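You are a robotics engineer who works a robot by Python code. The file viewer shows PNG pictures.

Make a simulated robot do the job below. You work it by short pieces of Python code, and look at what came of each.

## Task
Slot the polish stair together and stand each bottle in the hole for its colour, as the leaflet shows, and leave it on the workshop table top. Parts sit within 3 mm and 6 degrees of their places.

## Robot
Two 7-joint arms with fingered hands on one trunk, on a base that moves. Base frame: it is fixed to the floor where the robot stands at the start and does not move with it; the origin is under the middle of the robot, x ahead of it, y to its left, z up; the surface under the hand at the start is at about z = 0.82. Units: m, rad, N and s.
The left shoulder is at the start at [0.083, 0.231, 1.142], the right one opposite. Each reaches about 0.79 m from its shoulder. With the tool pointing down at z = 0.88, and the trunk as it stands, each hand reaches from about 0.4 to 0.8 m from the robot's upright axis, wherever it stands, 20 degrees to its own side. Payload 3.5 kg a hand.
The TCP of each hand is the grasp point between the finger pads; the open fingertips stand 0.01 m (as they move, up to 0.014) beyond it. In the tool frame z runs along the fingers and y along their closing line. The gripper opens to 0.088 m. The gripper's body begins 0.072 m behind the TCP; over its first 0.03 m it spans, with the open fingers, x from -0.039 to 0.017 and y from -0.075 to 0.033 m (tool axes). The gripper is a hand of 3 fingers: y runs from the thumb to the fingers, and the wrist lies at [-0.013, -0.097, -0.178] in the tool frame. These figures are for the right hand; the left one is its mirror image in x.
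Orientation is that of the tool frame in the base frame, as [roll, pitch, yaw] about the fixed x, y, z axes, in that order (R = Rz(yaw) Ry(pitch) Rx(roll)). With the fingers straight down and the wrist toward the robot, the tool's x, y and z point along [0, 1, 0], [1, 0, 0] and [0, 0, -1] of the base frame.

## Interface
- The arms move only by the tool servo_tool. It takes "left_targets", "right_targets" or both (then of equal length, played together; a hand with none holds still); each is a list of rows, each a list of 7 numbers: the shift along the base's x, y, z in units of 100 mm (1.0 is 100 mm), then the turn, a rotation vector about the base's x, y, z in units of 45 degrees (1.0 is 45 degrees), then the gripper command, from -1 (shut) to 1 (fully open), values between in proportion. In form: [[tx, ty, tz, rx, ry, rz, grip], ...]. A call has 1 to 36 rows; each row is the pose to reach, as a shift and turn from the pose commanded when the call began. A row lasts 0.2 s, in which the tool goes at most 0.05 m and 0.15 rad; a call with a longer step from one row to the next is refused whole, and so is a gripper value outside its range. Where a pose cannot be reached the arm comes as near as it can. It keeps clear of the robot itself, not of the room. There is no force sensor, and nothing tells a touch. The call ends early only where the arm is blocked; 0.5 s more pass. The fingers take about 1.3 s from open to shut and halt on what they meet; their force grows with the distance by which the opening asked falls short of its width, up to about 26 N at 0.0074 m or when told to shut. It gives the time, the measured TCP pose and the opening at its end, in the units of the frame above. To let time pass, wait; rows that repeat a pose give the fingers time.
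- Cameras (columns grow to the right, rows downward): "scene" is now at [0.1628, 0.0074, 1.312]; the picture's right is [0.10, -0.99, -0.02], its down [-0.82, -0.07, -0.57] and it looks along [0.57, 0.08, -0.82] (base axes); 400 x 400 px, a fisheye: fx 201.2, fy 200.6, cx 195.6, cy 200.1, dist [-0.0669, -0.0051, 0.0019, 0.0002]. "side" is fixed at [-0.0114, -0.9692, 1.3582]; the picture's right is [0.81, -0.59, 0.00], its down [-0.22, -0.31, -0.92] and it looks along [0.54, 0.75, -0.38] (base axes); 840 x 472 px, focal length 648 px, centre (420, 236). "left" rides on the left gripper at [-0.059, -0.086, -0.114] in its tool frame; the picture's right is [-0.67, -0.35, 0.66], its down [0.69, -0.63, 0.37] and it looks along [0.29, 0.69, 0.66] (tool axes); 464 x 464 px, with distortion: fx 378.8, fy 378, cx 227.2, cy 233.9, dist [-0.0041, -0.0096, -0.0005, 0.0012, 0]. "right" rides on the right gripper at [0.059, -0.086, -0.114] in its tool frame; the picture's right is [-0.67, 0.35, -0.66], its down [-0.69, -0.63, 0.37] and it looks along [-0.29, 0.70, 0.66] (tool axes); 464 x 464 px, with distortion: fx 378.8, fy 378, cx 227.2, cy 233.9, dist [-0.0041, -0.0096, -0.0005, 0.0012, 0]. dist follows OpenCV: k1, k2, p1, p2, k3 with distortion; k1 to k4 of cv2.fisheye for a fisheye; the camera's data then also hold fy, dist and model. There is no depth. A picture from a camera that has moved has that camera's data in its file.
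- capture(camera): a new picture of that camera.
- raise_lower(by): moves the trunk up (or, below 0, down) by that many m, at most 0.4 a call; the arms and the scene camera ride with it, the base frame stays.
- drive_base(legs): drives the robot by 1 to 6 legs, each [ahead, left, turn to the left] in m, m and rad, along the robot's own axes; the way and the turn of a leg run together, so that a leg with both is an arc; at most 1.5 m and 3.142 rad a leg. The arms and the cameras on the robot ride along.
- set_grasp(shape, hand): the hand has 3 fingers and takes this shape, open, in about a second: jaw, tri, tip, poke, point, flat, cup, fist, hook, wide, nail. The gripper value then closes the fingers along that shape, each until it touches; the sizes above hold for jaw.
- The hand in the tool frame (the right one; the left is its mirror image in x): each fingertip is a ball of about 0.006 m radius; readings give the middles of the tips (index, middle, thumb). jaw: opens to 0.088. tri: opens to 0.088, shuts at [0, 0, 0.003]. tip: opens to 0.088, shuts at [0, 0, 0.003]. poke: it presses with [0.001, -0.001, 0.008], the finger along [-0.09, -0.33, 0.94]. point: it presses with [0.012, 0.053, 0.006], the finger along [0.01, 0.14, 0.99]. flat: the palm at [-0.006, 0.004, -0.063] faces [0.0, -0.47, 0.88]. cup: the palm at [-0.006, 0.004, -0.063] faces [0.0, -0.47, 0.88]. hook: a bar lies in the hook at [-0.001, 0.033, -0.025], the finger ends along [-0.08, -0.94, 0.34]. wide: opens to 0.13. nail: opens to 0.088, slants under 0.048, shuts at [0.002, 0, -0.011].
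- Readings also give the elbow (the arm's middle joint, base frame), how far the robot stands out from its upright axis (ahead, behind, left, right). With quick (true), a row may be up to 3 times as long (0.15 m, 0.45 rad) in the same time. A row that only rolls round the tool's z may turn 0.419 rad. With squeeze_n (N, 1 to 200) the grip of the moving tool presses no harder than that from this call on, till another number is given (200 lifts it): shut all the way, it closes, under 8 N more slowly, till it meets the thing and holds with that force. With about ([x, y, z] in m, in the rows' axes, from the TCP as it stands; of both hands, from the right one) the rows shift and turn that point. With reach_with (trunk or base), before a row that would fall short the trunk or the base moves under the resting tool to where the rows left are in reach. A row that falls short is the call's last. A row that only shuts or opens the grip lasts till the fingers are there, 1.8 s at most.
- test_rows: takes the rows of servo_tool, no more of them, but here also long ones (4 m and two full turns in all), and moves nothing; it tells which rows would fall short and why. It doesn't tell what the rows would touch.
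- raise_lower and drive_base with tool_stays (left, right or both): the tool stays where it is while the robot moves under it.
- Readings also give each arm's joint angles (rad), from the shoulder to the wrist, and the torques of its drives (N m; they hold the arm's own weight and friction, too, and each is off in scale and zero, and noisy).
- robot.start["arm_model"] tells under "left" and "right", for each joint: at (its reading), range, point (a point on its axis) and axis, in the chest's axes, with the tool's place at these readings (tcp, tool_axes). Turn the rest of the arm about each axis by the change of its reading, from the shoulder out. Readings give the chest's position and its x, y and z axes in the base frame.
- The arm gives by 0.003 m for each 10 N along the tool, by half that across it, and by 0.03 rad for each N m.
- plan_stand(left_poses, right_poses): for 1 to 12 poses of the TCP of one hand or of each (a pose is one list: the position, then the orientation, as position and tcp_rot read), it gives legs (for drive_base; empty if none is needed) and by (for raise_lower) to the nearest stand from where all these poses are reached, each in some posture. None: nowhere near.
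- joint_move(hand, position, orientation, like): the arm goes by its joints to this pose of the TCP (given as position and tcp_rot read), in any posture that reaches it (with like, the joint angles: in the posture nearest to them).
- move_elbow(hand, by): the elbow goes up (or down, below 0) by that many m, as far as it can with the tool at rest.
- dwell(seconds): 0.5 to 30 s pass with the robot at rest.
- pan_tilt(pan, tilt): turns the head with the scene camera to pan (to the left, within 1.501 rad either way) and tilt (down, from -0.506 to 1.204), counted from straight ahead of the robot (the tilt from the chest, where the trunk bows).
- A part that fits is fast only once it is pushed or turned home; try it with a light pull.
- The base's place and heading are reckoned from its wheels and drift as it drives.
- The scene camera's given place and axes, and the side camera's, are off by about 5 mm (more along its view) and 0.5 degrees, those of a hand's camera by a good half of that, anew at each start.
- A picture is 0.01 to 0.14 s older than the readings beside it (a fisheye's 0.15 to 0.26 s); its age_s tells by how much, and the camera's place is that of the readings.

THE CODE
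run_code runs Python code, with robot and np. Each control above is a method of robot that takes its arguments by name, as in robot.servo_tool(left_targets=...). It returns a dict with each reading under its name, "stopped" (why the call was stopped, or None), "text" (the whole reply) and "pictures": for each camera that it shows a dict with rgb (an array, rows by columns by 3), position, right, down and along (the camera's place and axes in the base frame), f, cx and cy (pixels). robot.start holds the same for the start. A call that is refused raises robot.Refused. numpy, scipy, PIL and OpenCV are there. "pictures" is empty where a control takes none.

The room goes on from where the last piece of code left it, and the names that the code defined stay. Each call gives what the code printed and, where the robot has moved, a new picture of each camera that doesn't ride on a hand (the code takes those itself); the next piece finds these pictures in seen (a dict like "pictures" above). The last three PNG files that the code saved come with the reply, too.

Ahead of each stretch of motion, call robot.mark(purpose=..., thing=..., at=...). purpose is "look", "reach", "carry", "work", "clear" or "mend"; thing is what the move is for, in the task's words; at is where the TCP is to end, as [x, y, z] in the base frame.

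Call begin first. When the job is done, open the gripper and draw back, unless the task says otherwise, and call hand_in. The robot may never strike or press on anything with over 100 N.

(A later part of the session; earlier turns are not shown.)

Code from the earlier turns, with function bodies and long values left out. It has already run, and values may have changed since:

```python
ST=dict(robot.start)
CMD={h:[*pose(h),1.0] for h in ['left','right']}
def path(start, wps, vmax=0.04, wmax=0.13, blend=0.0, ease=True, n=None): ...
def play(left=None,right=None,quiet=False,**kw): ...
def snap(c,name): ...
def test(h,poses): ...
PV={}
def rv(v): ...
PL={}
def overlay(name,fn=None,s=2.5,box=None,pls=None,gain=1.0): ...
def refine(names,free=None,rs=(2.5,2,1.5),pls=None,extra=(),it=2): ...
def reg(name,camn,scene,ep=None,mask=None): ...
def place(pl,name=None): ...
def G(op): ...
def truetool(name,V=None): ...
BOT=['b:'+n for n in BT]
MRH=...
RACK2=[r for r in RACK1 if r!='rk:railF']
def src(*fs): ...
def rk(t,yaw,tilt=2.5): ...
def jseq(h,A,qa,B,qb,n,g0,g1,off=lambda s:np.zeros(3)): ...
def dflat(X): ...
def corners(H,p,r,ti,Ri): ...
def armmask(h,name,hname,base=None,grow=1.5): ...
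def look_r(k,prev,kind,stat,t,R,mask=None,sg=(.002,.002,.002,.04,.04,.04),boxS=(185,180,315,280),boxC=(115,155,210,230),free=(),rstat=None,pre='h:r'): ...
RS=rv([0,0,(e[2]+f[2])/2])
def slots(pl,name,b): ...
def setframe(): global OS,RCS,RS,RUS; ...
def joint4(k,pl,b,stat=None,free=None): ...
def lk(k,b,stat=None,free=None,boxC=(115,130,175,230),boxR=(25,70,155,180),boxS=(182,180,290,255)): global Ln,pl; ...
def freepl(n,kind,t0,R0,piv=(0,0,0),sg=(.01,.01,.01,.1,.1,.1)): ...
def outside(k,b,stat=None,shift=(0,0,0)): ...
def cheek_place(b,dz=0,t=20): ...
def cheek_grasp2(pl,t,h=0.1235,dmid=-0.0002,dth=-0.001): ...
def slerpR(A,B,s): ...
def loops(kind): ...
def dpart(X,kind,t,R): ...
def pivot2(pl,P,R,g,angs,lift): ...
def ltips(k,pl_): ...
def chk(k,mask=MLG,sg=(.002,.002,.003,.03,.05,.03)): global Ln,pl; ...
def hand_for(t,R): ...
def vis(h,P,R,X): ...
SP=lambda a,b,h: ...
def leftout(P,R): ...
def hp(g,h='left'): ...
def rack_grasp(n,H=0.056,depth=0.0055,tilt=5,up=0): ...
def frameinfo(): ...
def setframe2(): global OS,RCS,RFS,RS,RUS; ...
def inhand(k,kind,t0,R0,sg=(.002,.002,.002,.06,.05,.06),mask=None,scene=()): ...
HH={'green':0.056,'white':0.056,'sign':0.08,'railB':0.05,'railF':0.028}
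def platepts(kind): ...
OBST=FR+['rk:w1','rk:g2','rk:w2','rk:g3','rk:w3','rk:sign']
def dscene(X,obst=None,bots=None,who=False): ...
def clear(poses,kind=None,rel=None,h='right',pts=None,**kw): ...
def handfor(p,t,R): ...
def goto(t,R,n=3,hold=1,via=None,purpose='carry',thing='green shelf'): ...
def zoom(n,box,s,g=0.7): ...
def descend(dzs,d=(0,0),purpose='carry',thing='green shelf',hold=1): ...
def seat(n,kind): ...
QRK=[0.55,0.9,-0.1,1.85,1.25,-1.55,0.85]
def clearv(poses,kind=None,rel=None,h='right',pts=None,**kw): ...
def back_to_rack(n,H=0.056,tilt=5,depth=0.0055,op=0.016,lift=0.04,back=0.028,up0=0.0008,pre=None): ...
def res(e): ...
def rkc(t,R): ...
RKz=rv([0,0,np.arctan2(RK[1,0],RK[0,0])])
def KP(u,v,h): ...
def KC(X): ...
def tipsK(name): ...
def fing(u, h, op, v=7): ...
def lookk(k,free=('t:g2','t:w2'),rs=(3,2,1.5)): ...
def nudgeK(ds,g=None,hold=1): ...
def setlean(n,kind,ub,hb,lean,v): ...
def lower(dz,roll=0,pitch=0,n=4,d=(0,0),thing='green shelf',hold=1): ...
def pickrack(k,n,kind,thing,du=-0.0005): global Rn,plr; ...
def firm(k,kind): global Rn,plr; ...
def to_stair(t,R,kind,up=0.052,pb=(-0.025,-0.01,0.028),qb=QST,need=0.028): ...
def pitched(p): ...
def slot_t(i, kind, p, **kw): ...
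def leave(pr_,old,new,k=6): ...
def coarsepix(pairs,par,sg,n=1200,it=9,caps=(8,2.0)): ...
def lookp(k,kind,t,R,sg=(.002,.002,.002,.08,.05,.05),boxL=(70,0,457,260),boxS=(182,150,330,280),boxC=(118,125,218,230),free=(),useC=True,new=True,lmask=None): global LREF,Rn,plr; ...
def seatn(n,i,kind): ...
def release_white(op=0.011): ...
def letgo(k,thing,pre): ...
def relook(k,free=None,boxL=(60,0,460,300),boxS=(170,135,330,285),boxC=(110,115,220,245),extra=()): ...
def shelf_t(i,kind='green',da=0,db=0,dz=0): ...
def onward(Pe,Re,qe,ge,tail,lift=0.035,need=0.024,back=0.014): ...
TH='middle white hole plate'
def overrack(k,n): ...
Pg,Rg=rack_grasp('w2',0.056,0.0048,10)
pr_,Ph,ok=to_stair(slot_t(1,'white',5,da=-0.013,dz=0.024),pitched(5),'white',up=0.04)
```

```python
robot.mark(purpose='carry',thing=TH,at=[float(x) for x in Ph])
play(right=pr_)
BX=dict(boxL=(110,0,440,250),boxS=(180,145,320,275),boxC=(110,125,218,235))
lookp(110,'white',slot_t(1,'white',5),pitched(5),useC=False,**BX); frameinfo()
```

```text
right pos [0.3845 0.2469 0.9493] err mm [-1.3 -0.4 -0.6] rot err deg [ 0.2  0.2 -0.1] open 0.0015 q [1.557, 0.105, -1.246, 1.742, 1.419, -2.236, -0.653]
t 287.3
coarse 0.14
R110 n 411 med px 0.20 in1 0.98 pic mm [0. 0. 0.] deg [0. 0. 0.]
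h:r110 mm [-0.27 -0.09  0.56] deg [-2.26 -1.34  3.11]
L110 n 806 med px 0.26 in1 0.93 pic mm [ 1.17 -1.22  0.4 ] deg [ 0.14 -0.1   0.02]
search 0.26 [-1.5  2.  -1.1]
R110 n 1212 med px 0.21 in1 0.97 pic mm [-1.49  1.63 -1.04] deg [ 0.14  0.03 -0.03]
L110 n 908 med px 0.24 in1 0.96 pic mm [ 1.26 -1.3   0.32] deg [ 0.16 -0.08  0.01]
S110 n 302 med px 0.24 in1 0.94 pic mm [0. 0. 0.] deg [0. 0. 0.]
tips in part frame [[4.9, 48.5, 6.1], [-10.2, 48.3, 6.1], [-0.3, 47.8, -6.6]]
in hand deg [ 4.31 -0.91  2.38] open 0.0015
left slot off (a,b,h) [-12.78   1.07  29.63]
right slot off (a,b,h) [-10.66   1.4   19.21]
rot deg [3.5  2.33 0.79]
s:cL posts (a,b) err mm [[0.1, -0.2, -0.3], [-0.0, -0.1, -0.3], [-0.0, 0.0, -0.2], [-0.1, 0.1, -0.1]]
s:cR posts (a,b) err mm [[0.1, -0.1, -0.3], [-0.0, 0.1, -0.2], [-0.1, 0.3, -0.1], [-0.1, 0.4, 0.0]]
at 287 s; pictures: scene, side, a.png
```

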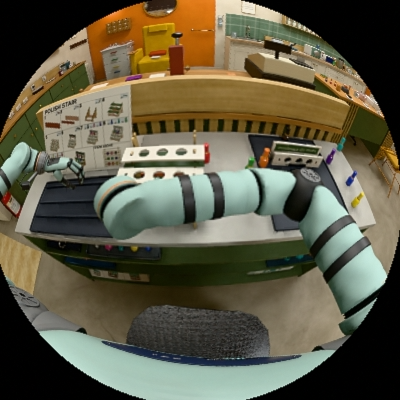

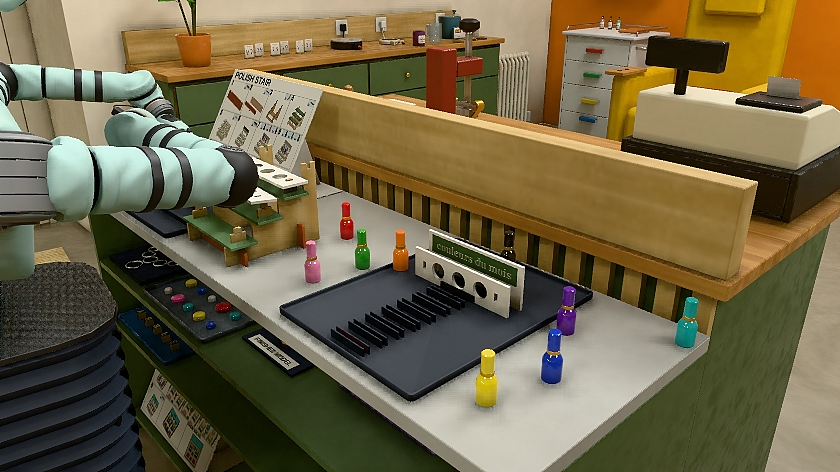

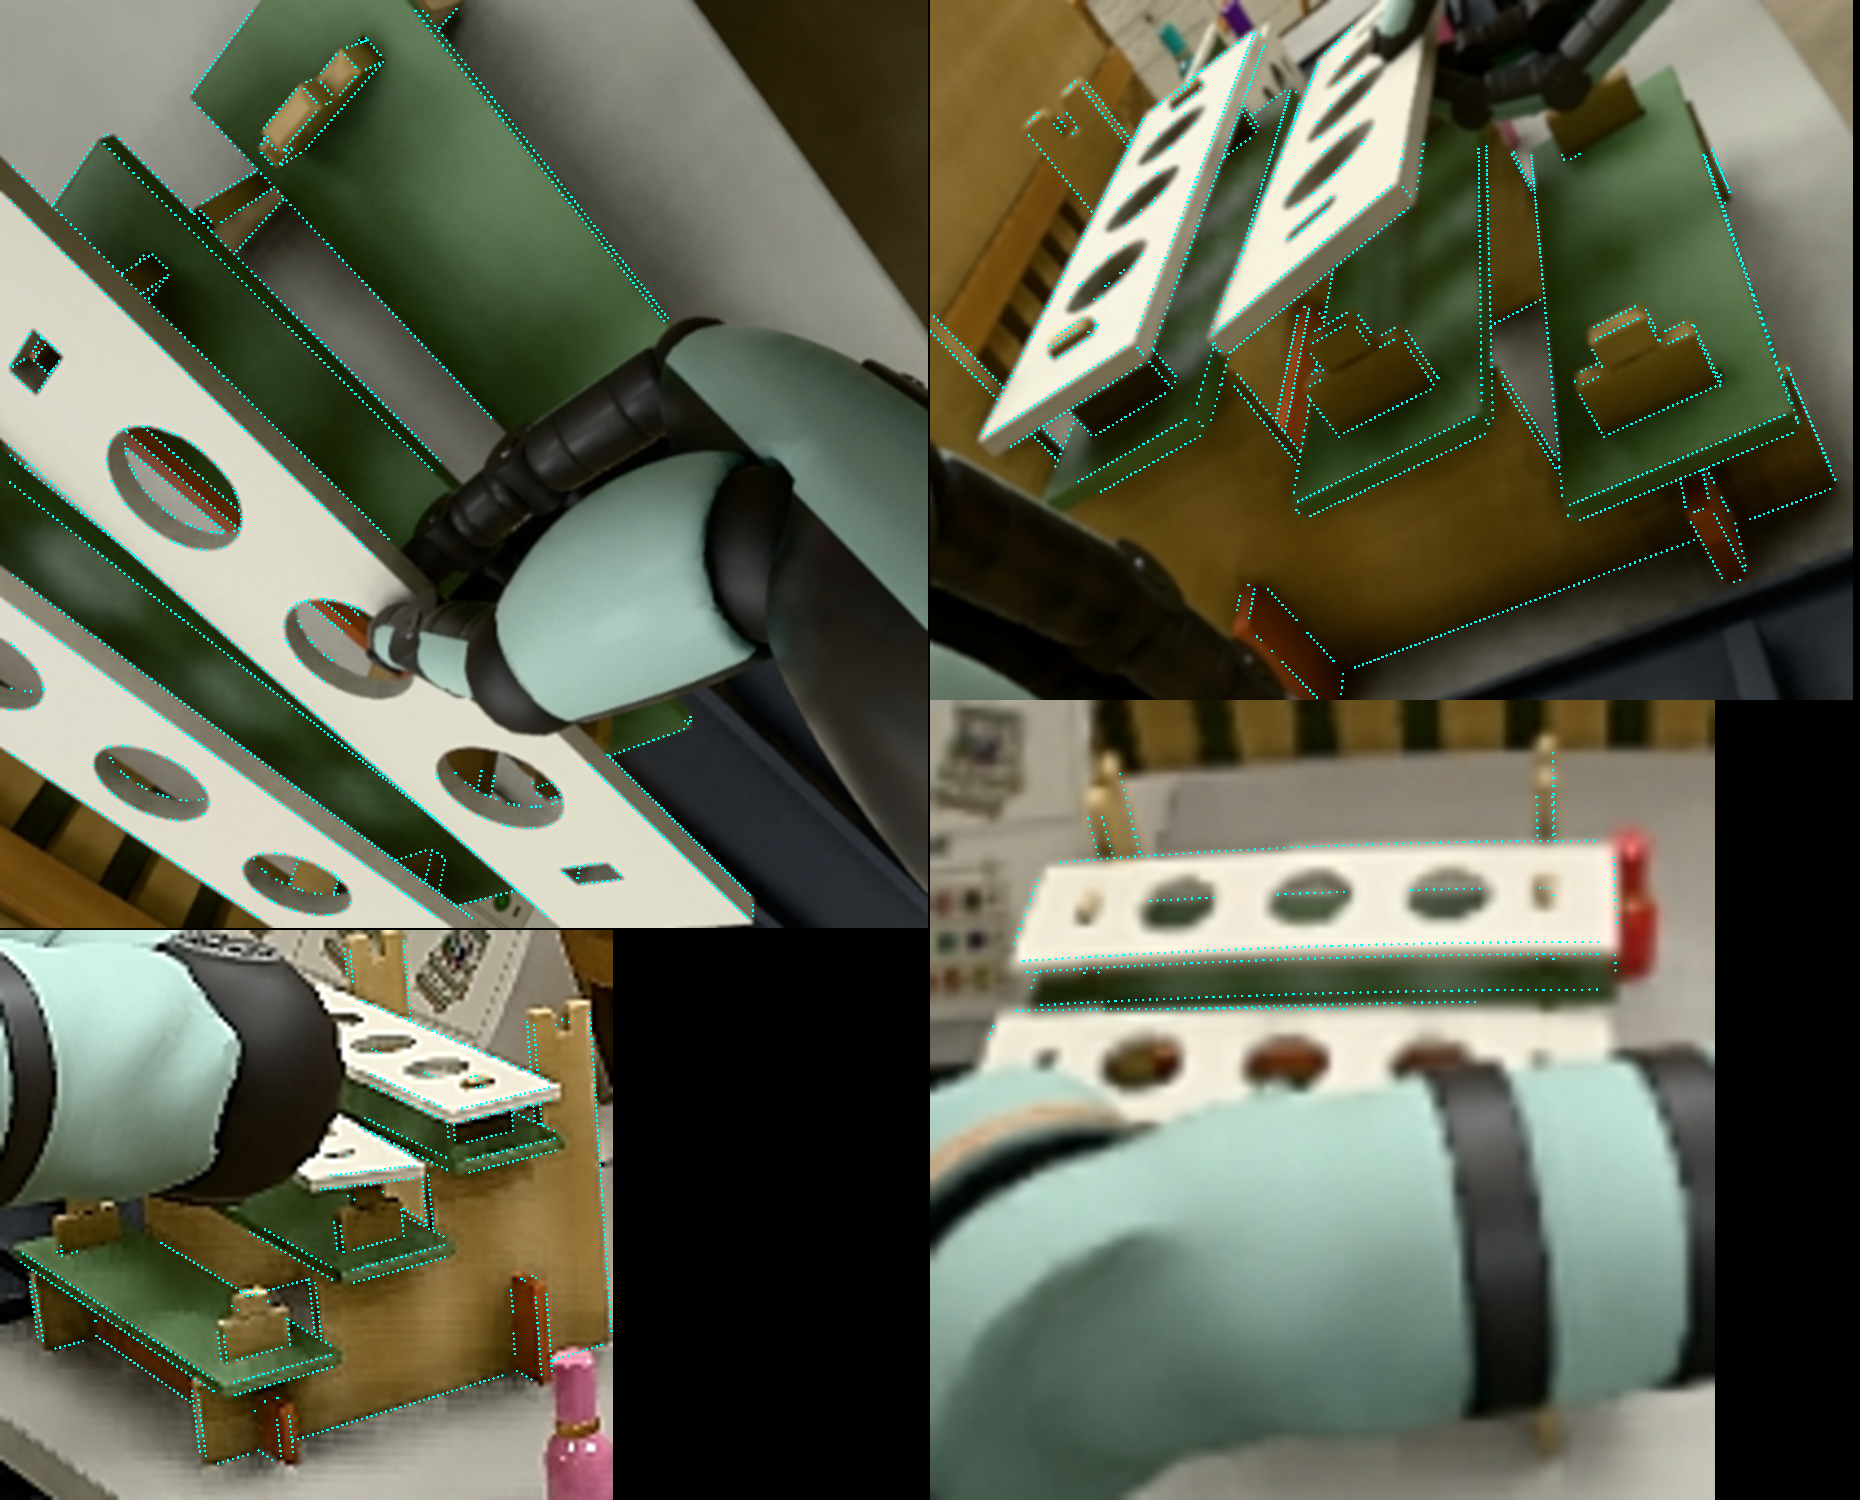

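```python
goto(slot_t(1,'white',6,da=-0.0015,db=0.0,dz=0.0145),pitched(6),n=5,thing=TH)
lookp(111,'white',slot_t(1,'white',6),pitched(6),useC=False,**BX)
```

```text
move mm [ 10.18  -0.86 -10.4 ]
right pos [0.3945 0.2483 0.9389] err mm [-1.6  0.8 -0.6] rot err deg [-0.18 -0.03 -0.01] open 0.0013 q [1.564, 0.075, -1.288, 1.669, 1.396, -2.243, -0.677]
t 288.6
coarse 0.11
R111 n 413 med px 0.19 in1 0.99 pic mm [0. 0. 0.] deg [0. 0. 0.]
h:r111 mm [-0.19 -0.09 -0.06] deg [-0.06  0.42 -1.06]
L111 n 736 med px 0.26 in1 0.92 pic mm [ 0.94 -1.42  0.4 ] deg [ 0.16 -0.12  0.01]
search 0.27 [-0.7  0.5 -1. ]
R111 n 1241 med px 0.22 in1 0.95 pic mm [-0.82  0.35 -1.13] deg [ 0.04  0.01 -0.09]
L111 n 855 med px 0.24 in1 0.95 pic mm [ 1.02 -1.39  0.4 ] deg [ 0.16 -0.11  0.02]
S111 n 311 med px 0.24 in1 0.92 pic mm [0. 0. 0.] deg [0. 0. 0.]
tips in part frame [[4.9, 48.5, 6.2], [-10.2, 48.3, 5.9], [-0.1, 47.8, -6.6]]
in hand deg [ 4.27 -0.58  1.34] open 0.0013
left slot off (a,b,h) [-1.08  0.44 11.96]
right slot off (a,b,h) [-1.89  0.5  16.38]
rot deg [-1.49 -0.16 -0.27]
at 289 s; pictures: scene, side, a.png
```

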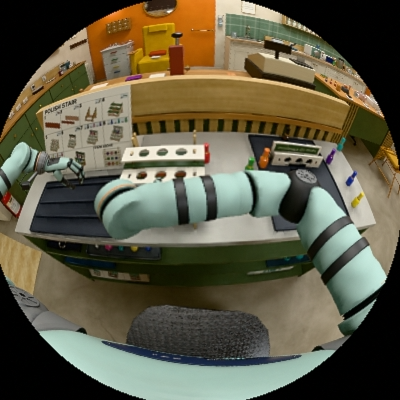

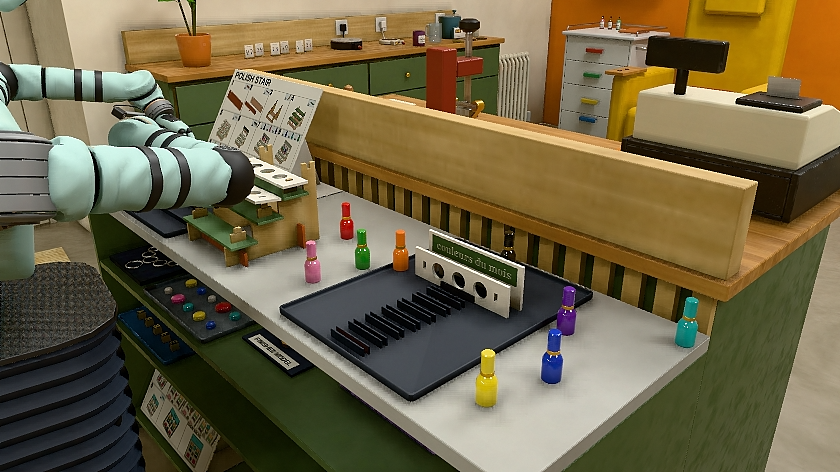

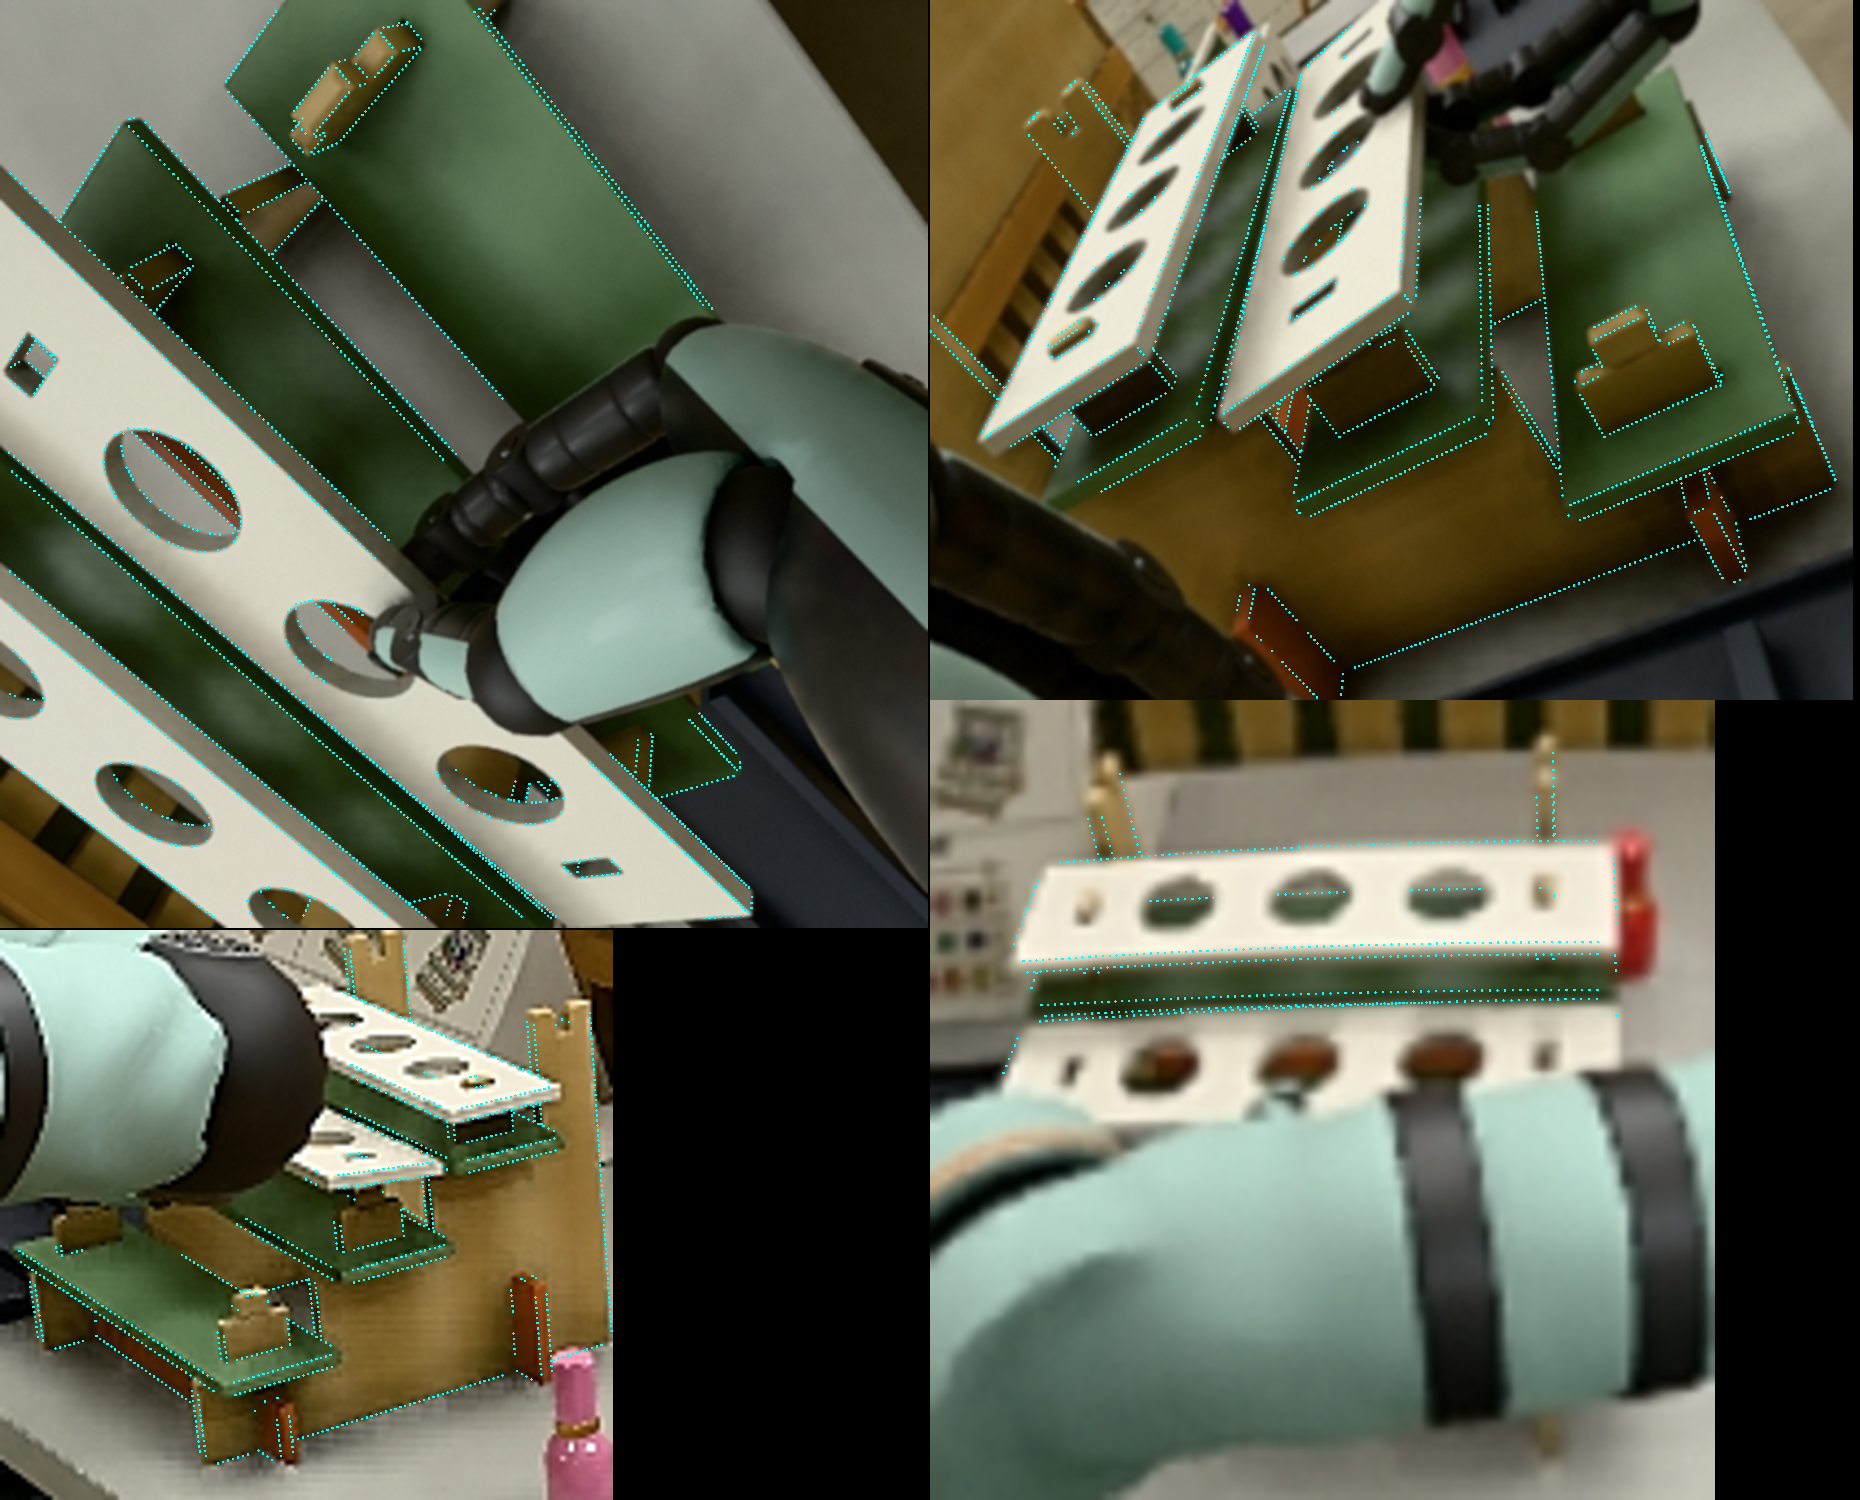

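```python
def sink(dzs,d,roll=0,thing='',purpose='carry'):
    P0,R0_,g=CMD['right']; pr_=[(P0+RS@[d[0]*1e-3,d[1]*1e-3,-z*1e-3],rv(RS@np.radians([roll*z/dzs[-1],0,0]))@R0_,g) for z in dzs]; pr_+=[pr_[-1]]
    robot.mark(purpose=purpose,thing=thing,at=[float(x) for x in pr_[-1][0]]); play(right=pr_)
sink([0.5,2.5,5,7.5,10],(1.5,-0.4),roll=1.0,thing=TH)
lookp(112,'white',slot_t(1,'white',6),pitched(6),useC=False,**BX)
```

```text
right pos [0.3958 0.2484 0.9294] err mm [-1.8  1.2 -0.1] rot err deg [-0.27  0.06 -0.07] open 0.0013 q [1.541, 0.08, -1.299, 1.665, 1.349, -2.201, -0.696]
t 290.2
coarse 0.15
R112 n 410 med px 0.17 in1 0.99 pic mm [0. 0. 0.] deg [0. 0. 0.]
h:r112 mm [-0.03 -0.04 -0.07] deg [ 0.17 -0.4  -0.15]
L112 n 711 med px 0.26 in1 0.93 pic mm [ 1.01 -1.21  0.46] deg [ 0.15 -0.11  0.01]
search 0.27 [-0.7  0.9 -0.4]
R112 n 1247 med px 0.21 in1 0.97 pic mm [-0.77  0.85 -0.44] deg [ 0.04  0.07 -0.01]
L112 n 827 med px 0.23 in1 0.95 pic mm [ 1.02 -1.25  0.45] deg [ 0.15 -0.11  0.02]
S112 n 298 med px 0.23 in1 0.94 pic mm [0. 0. 0.] deg [0. 0. 0.]
tips in part frame [[5.0, 48.4, 6.3], [-10.1, 48.1, 6.0], [0.0, 47.7, -6.5]]
in hand deg [ 4.39 -0.92  1.15] open 0.0013
left slot off (a,b,h) [0.13 0.   3.68]
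right slot off (a,b,h) [0.54 0.01 5.72]
rot deg [-0.69 -0.13  0.14]
at 290 s; pictures: scene, side, a.png
```

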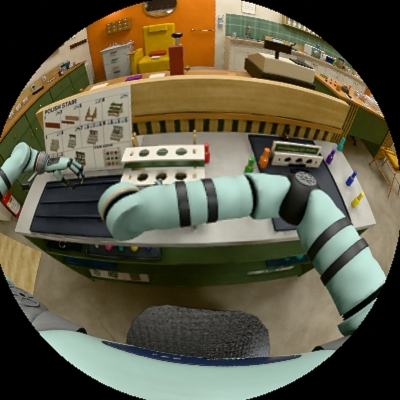

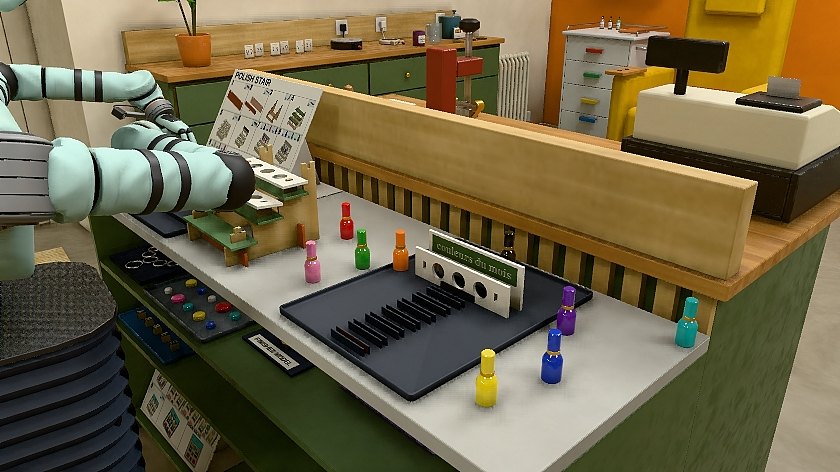

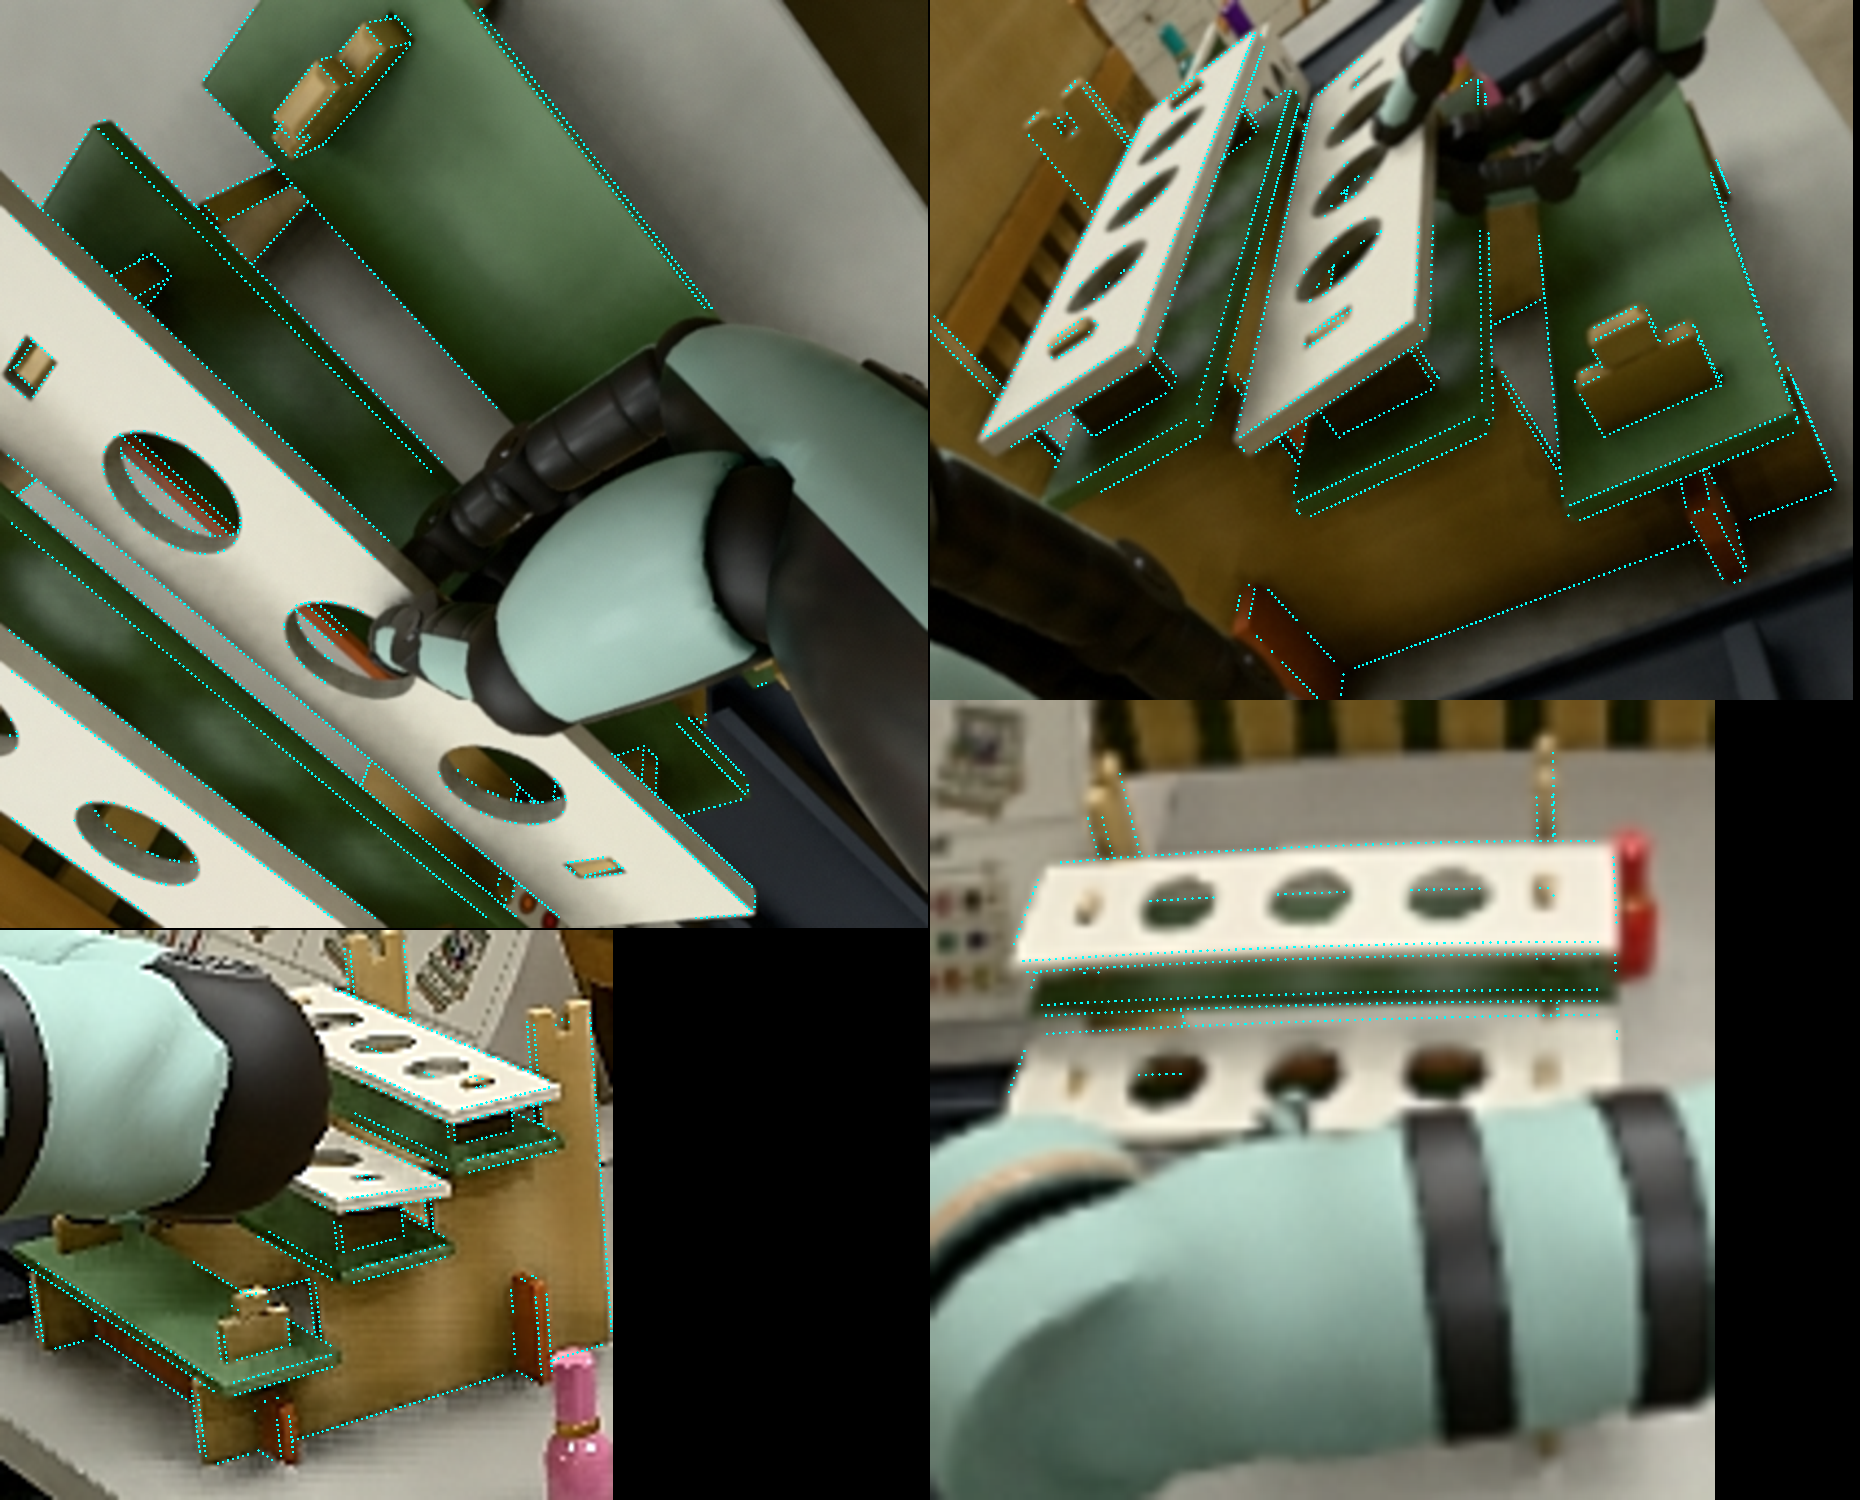

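```python
def release_white(up=0.0,op=0.011):
    P0,R0_,g=CMD['right']
    return [(P0+RS@[a*1e-3,0,(h+up)*1e-3],R0_,G(op)) for a,h in((0,0),(0,0),(-2.5,-0.3),(-7,-2.5),(-14,-4.4),(-25,-3.2))]
seatn('s:w2',1,'white')
letgo(113,TH,release_white())
```

```text
right pos [0.3736 0.2456 0.9253] err mm [ 0.9  0.9 -1. ] rot err deg [-0.21  0.01  0.04] open 0.0122 q [1.543, 0.068, -1.328, 1.731, 1.41, -2.283, -0.576]
t 292.4
search 0.2956036838101088
R113 n 788 med px 0.19 in1 0.95 pic mm [-0.97  0.48  0.77] deg [ 0.07  0.   -0.06]
0.08648638729501233
L113 n 883 med px 0.23 in1 0.93 pic mm [ 1.04 -0.92  0.46] deg [ 0.07 -0.11  0.03]
L113 n 876 med px 0.22 in1 0.95 pic mm [ 1.17 -1.73  0.43] deg [ 0.19 -0.09  0.02]
S113 n 291 med px 0.19 in1 0.96 pic mm [0. 0. 0.] deg [0. 0. 0.]
C113 n 175 med px 0.29 in1 0.73 pic mm [-0.14 -0.54 -0.11] deg [-0.07  0.01 -0.01]
R113 n 1146 med px 0.17 in1 0.97 pic mm [-1.35  0.18  0.61] deg [ 0.07 -0.04 -0.04]
s:cL posts (a,b) err mm [[-0.0, -0.6, -0.4], [-0.1, -0.4, -0.3], [-0.2, -0.2, -0.2], [-0.2, 0.0, -0.1]]
s:cR posts (a,b) err mm [[0.0, -0.5, -0.2], [-0.0, -0.2, -0.2], [-0.0, -0.0, -0.1], [-0.1, 0.1, -0.1]]
s:g3 [[150.0, 84.7, 115.1], [150.4, -85.3, 115.0]] [0.04 0.02 0.12]
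s:g2 [[89.4, 84.4, 79.1], [90.0, -85.6, 78.9]] [ 0.07 -0.31  0.19]
s:g1 [[29.6, 84.1, 42.7], [29.8, -85.9, 42.7]] [0.01 0.4  0.07]
s:w3 [[149.7, 85.0, 139.1], [149.7, -85.0, 139.0]] [ 0.01 -0.05  0.01]
s:w2 [[89.4, 84.6, 103.0], [89.7, -85.4, 102.9]] [0.04 0.15 0.08]
at 292 s; pictures: scene, side, b.png, a.png
```

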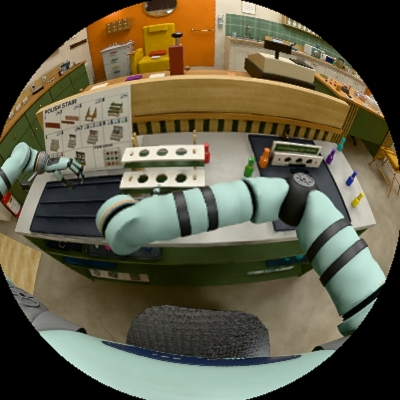

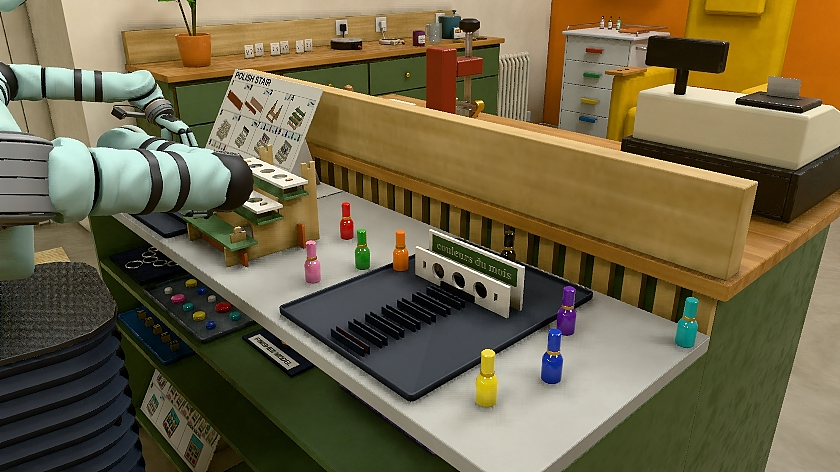

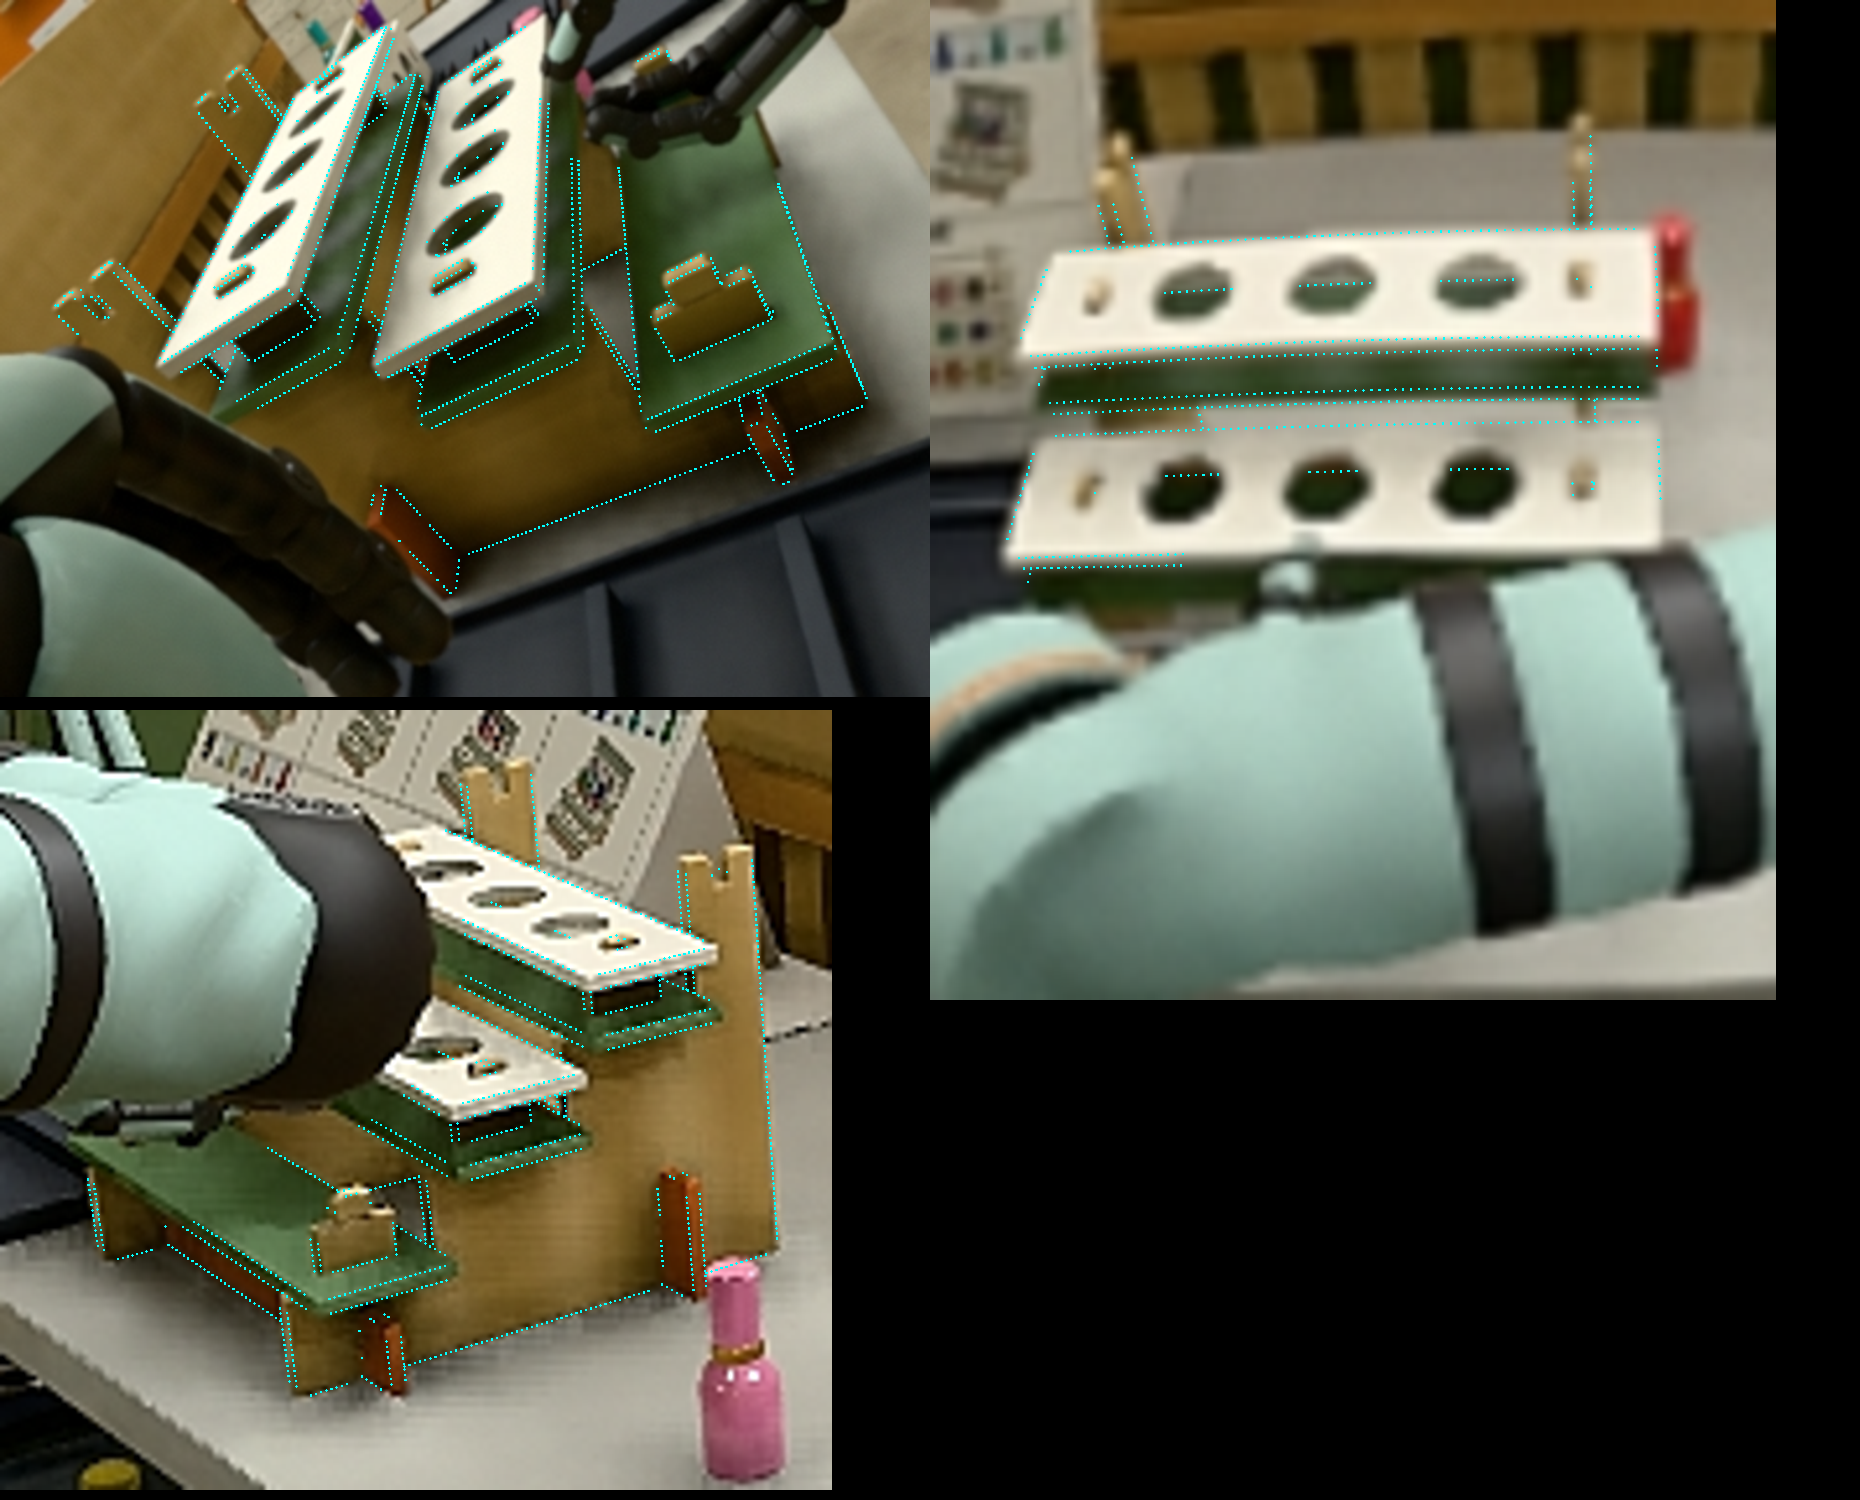

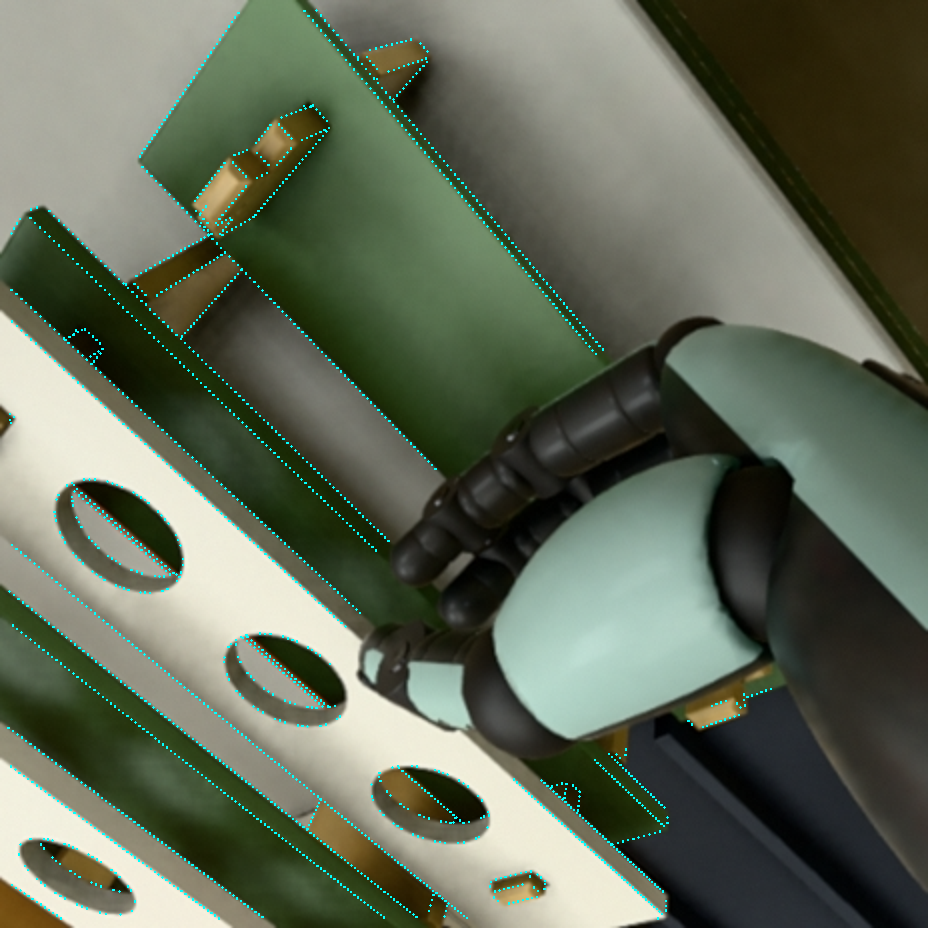

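```python
setframe2(); LREF='L113'
TH='lowest white hole plate'
Pg,Rg=rack_grasp('w3',0.056,0.0056,16); Pg=Pg+RKz@[-0.0015,0,0]
g=CMD['right'][2]
pr_,ok=onward(Pg+[-0.008,0,0.055],Rg,QRK,g,[(Pg+[-0.002,0,0.026],Rg,g,0.02)]); assert ok
robot.mark(purpose='reach',thing=TH,at=[float(x) for x in pr_[-1][0]]); play(right=pr_+[pr_[-1]])
Rn=overrack(114,'w3'); print(ST['right_fingertips']); snap('side','S114'); zoom('S114',(400,200,540,330),7,0.7).save('b.png')
```

```text
frame [0.3312 0.2414 0.8212] 5.79 spacing 169.84
27 k 1.4
16hs:w2 29hs:w2 40hs:w2 49hs:w2 55hs:w2 58hs:w2 59hs:w2 58hs:w2 58hs:w2 57hs:w3 47hs:w3 37hs:w3 32hs:w3 33hs:w3 30hs:w3 43hs:w3 63hs:w3 67hgreen 56hgreen 55hgreen 44hrange 45hrange 46h:sign 38h:sign 28h:sign 18h:sign 14hrk:w3
every row is in reach
right pos [ 0.621  -0.1971  0.9033] err mm [-1.5  0.3  0.9] rot err deg [ 0.03  0.25 -0.06] open 0.0087 q [0.881, 0.801, -0.314, 1.384, 1.031, -1.131, 0.562]
t 298.2
R114 n 539 med px 0.11 in1 1.00 pic mm [-0.22  0.07  0.77] deg [-0.05 -0.06 -0.04]
Traceback (most recent call last):
  File "code210", line 8, in <module>
    Rn=overrack(114,'w3'); print(ST['right_fingertips']); snap('side','S114'); zoom('S114',(400,200,540,330),7,0.7).save('b.png')
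  File "code203", line 21, in overrack
    refine([Rn],free=lambda m:m=='pic:'+Rn,rs=(2.5,2,1.5)); refine([Rn],free=lambda m:m in['pic:'+Rn]+PL['rk:'+n][2](None),rs=(2,1.5)); print('tool err',(truetool(Rn)[0]-CMD['right'][0]).round(4),'plate moved',((rack_grasp(n,HH[PL['rk:'+n][0]],0,0)[0]-Pg)*1e3).round(1)); overlay(Rn,'a.png',s=2); return Rn
                                                            ~~~~~~^^^^^^^^^^^^^^^^^^^^^^^^^^^^^^^^^^^^^^^^^^^^^^^^^^^^^^^^^^^^^^^^^^^^
  File "code23", line 5, in refine
    solve([k for k in OBS if k[0] in names and (pls is None or k[1] in pls)]+list(extra),free=free,it=it)
    ~~~~~^^^^^^^^^^^^^^^^^^^^^^^^^^^^^^^^^^^^^^^^^^^^^^^^^^^^^^^^^^^^^^^^^^^^^^^^^^^^^^^^^^^^^^^^^^^^^^^^
  File "code203", line 21, in <lambda>
    refine([Rn],free=lambda m:m=='pic:'+Rn,rs=(2.5,2,1.5)); refine([Rn],free=lambda m:m in['pic:'+Rn]+PL['rk:'+n][2](None),rs=(2,1.5)); print('tool err',(truetool(Rn)[0]-CMD['right'][0]).round(4),'plate moved',((rack_grasp(n,HH[PL['rk:'+n][0]],0,0)[0]-Pg)*1e3).round(1)); overlay(Rn,'a.png',s=2); return Rn
                                                                                                      ~~~~~~~~~~~~~~^^^^^^
TypeError: 'list' object is not callable
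at 298 s; pictures: scene, side
```

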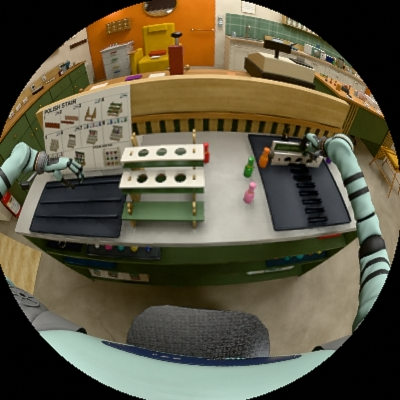

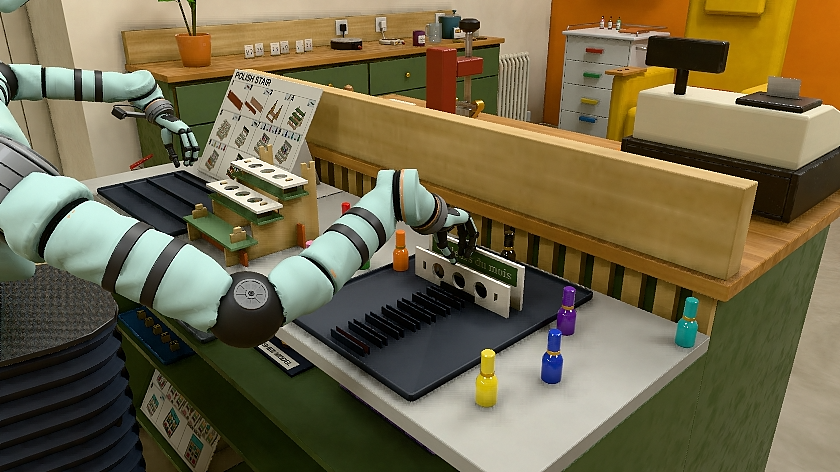

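```python
def overrack(k,n):
    Rn='R%d'%k; snap('right',Rn); sc_=[o for o in RACK2 if o[:2]=='ho' or o in OBST]+BOT; reg(Rn,'right',sc_,None,MRH)
    coarsepix([(Rn,o) for o in sc_ if o[:2]=='rk'],'pic:'+Rn,(.0015,.0015,.0015,.002,.002,.002))
    refine([Rn],free=lambda m:m=='pic:'+Rn,rs=(2.5,2,1.5)); refine([Rn],free=lambda m:m in['pic:'+Rn,'rk:'+n],rs=(2,1.5)); print('tool err',(truetool(Rn)[0]-CMD['right'][0]).round(4),PV['rk:'+n]); overlay(Rn,'a.png',s=2); return Rn
Rn=overrack(114,'w3'); print(ST['right_opening'],ST['right_fingertips'],tipsK(Rn),KC(place('rk:w3')[0]),KC(place('rk:sign')[0])); snap('side','S114'); zoom('S114',(400,200,540,330),7,0.7).save('b.png')
```

```text
R114 n 536 med px 0.11 in1 0.99 pic mm [-0.22  0.04  0.77] deg [-0.04 -0.06 -0.04]
R114 n 536 med px 0.12 in1 0.99 pic mm [0.04 0.02 0.73] deg [-0.02  0.01 -0.  ]
tool err [-0.0007 -0.0008 -0.0007] [-0.0002 -0.     -0.0001 -0.0018]
0.0087 [[0.0044, 0.0109, 0.0031], [-0.009, 0.0118, 0.0034], [-0.0002, -0.0119, 0.0037]] [[74.6, 4.8, 75.7], [75.5, -8.6, 75.7], [52.8, 0.3, 68.9]] [68.1733  0.3454  0.    ] [102.6987   0.3657   0.    ]
at 298 s; pictures: a.png, b.png
```

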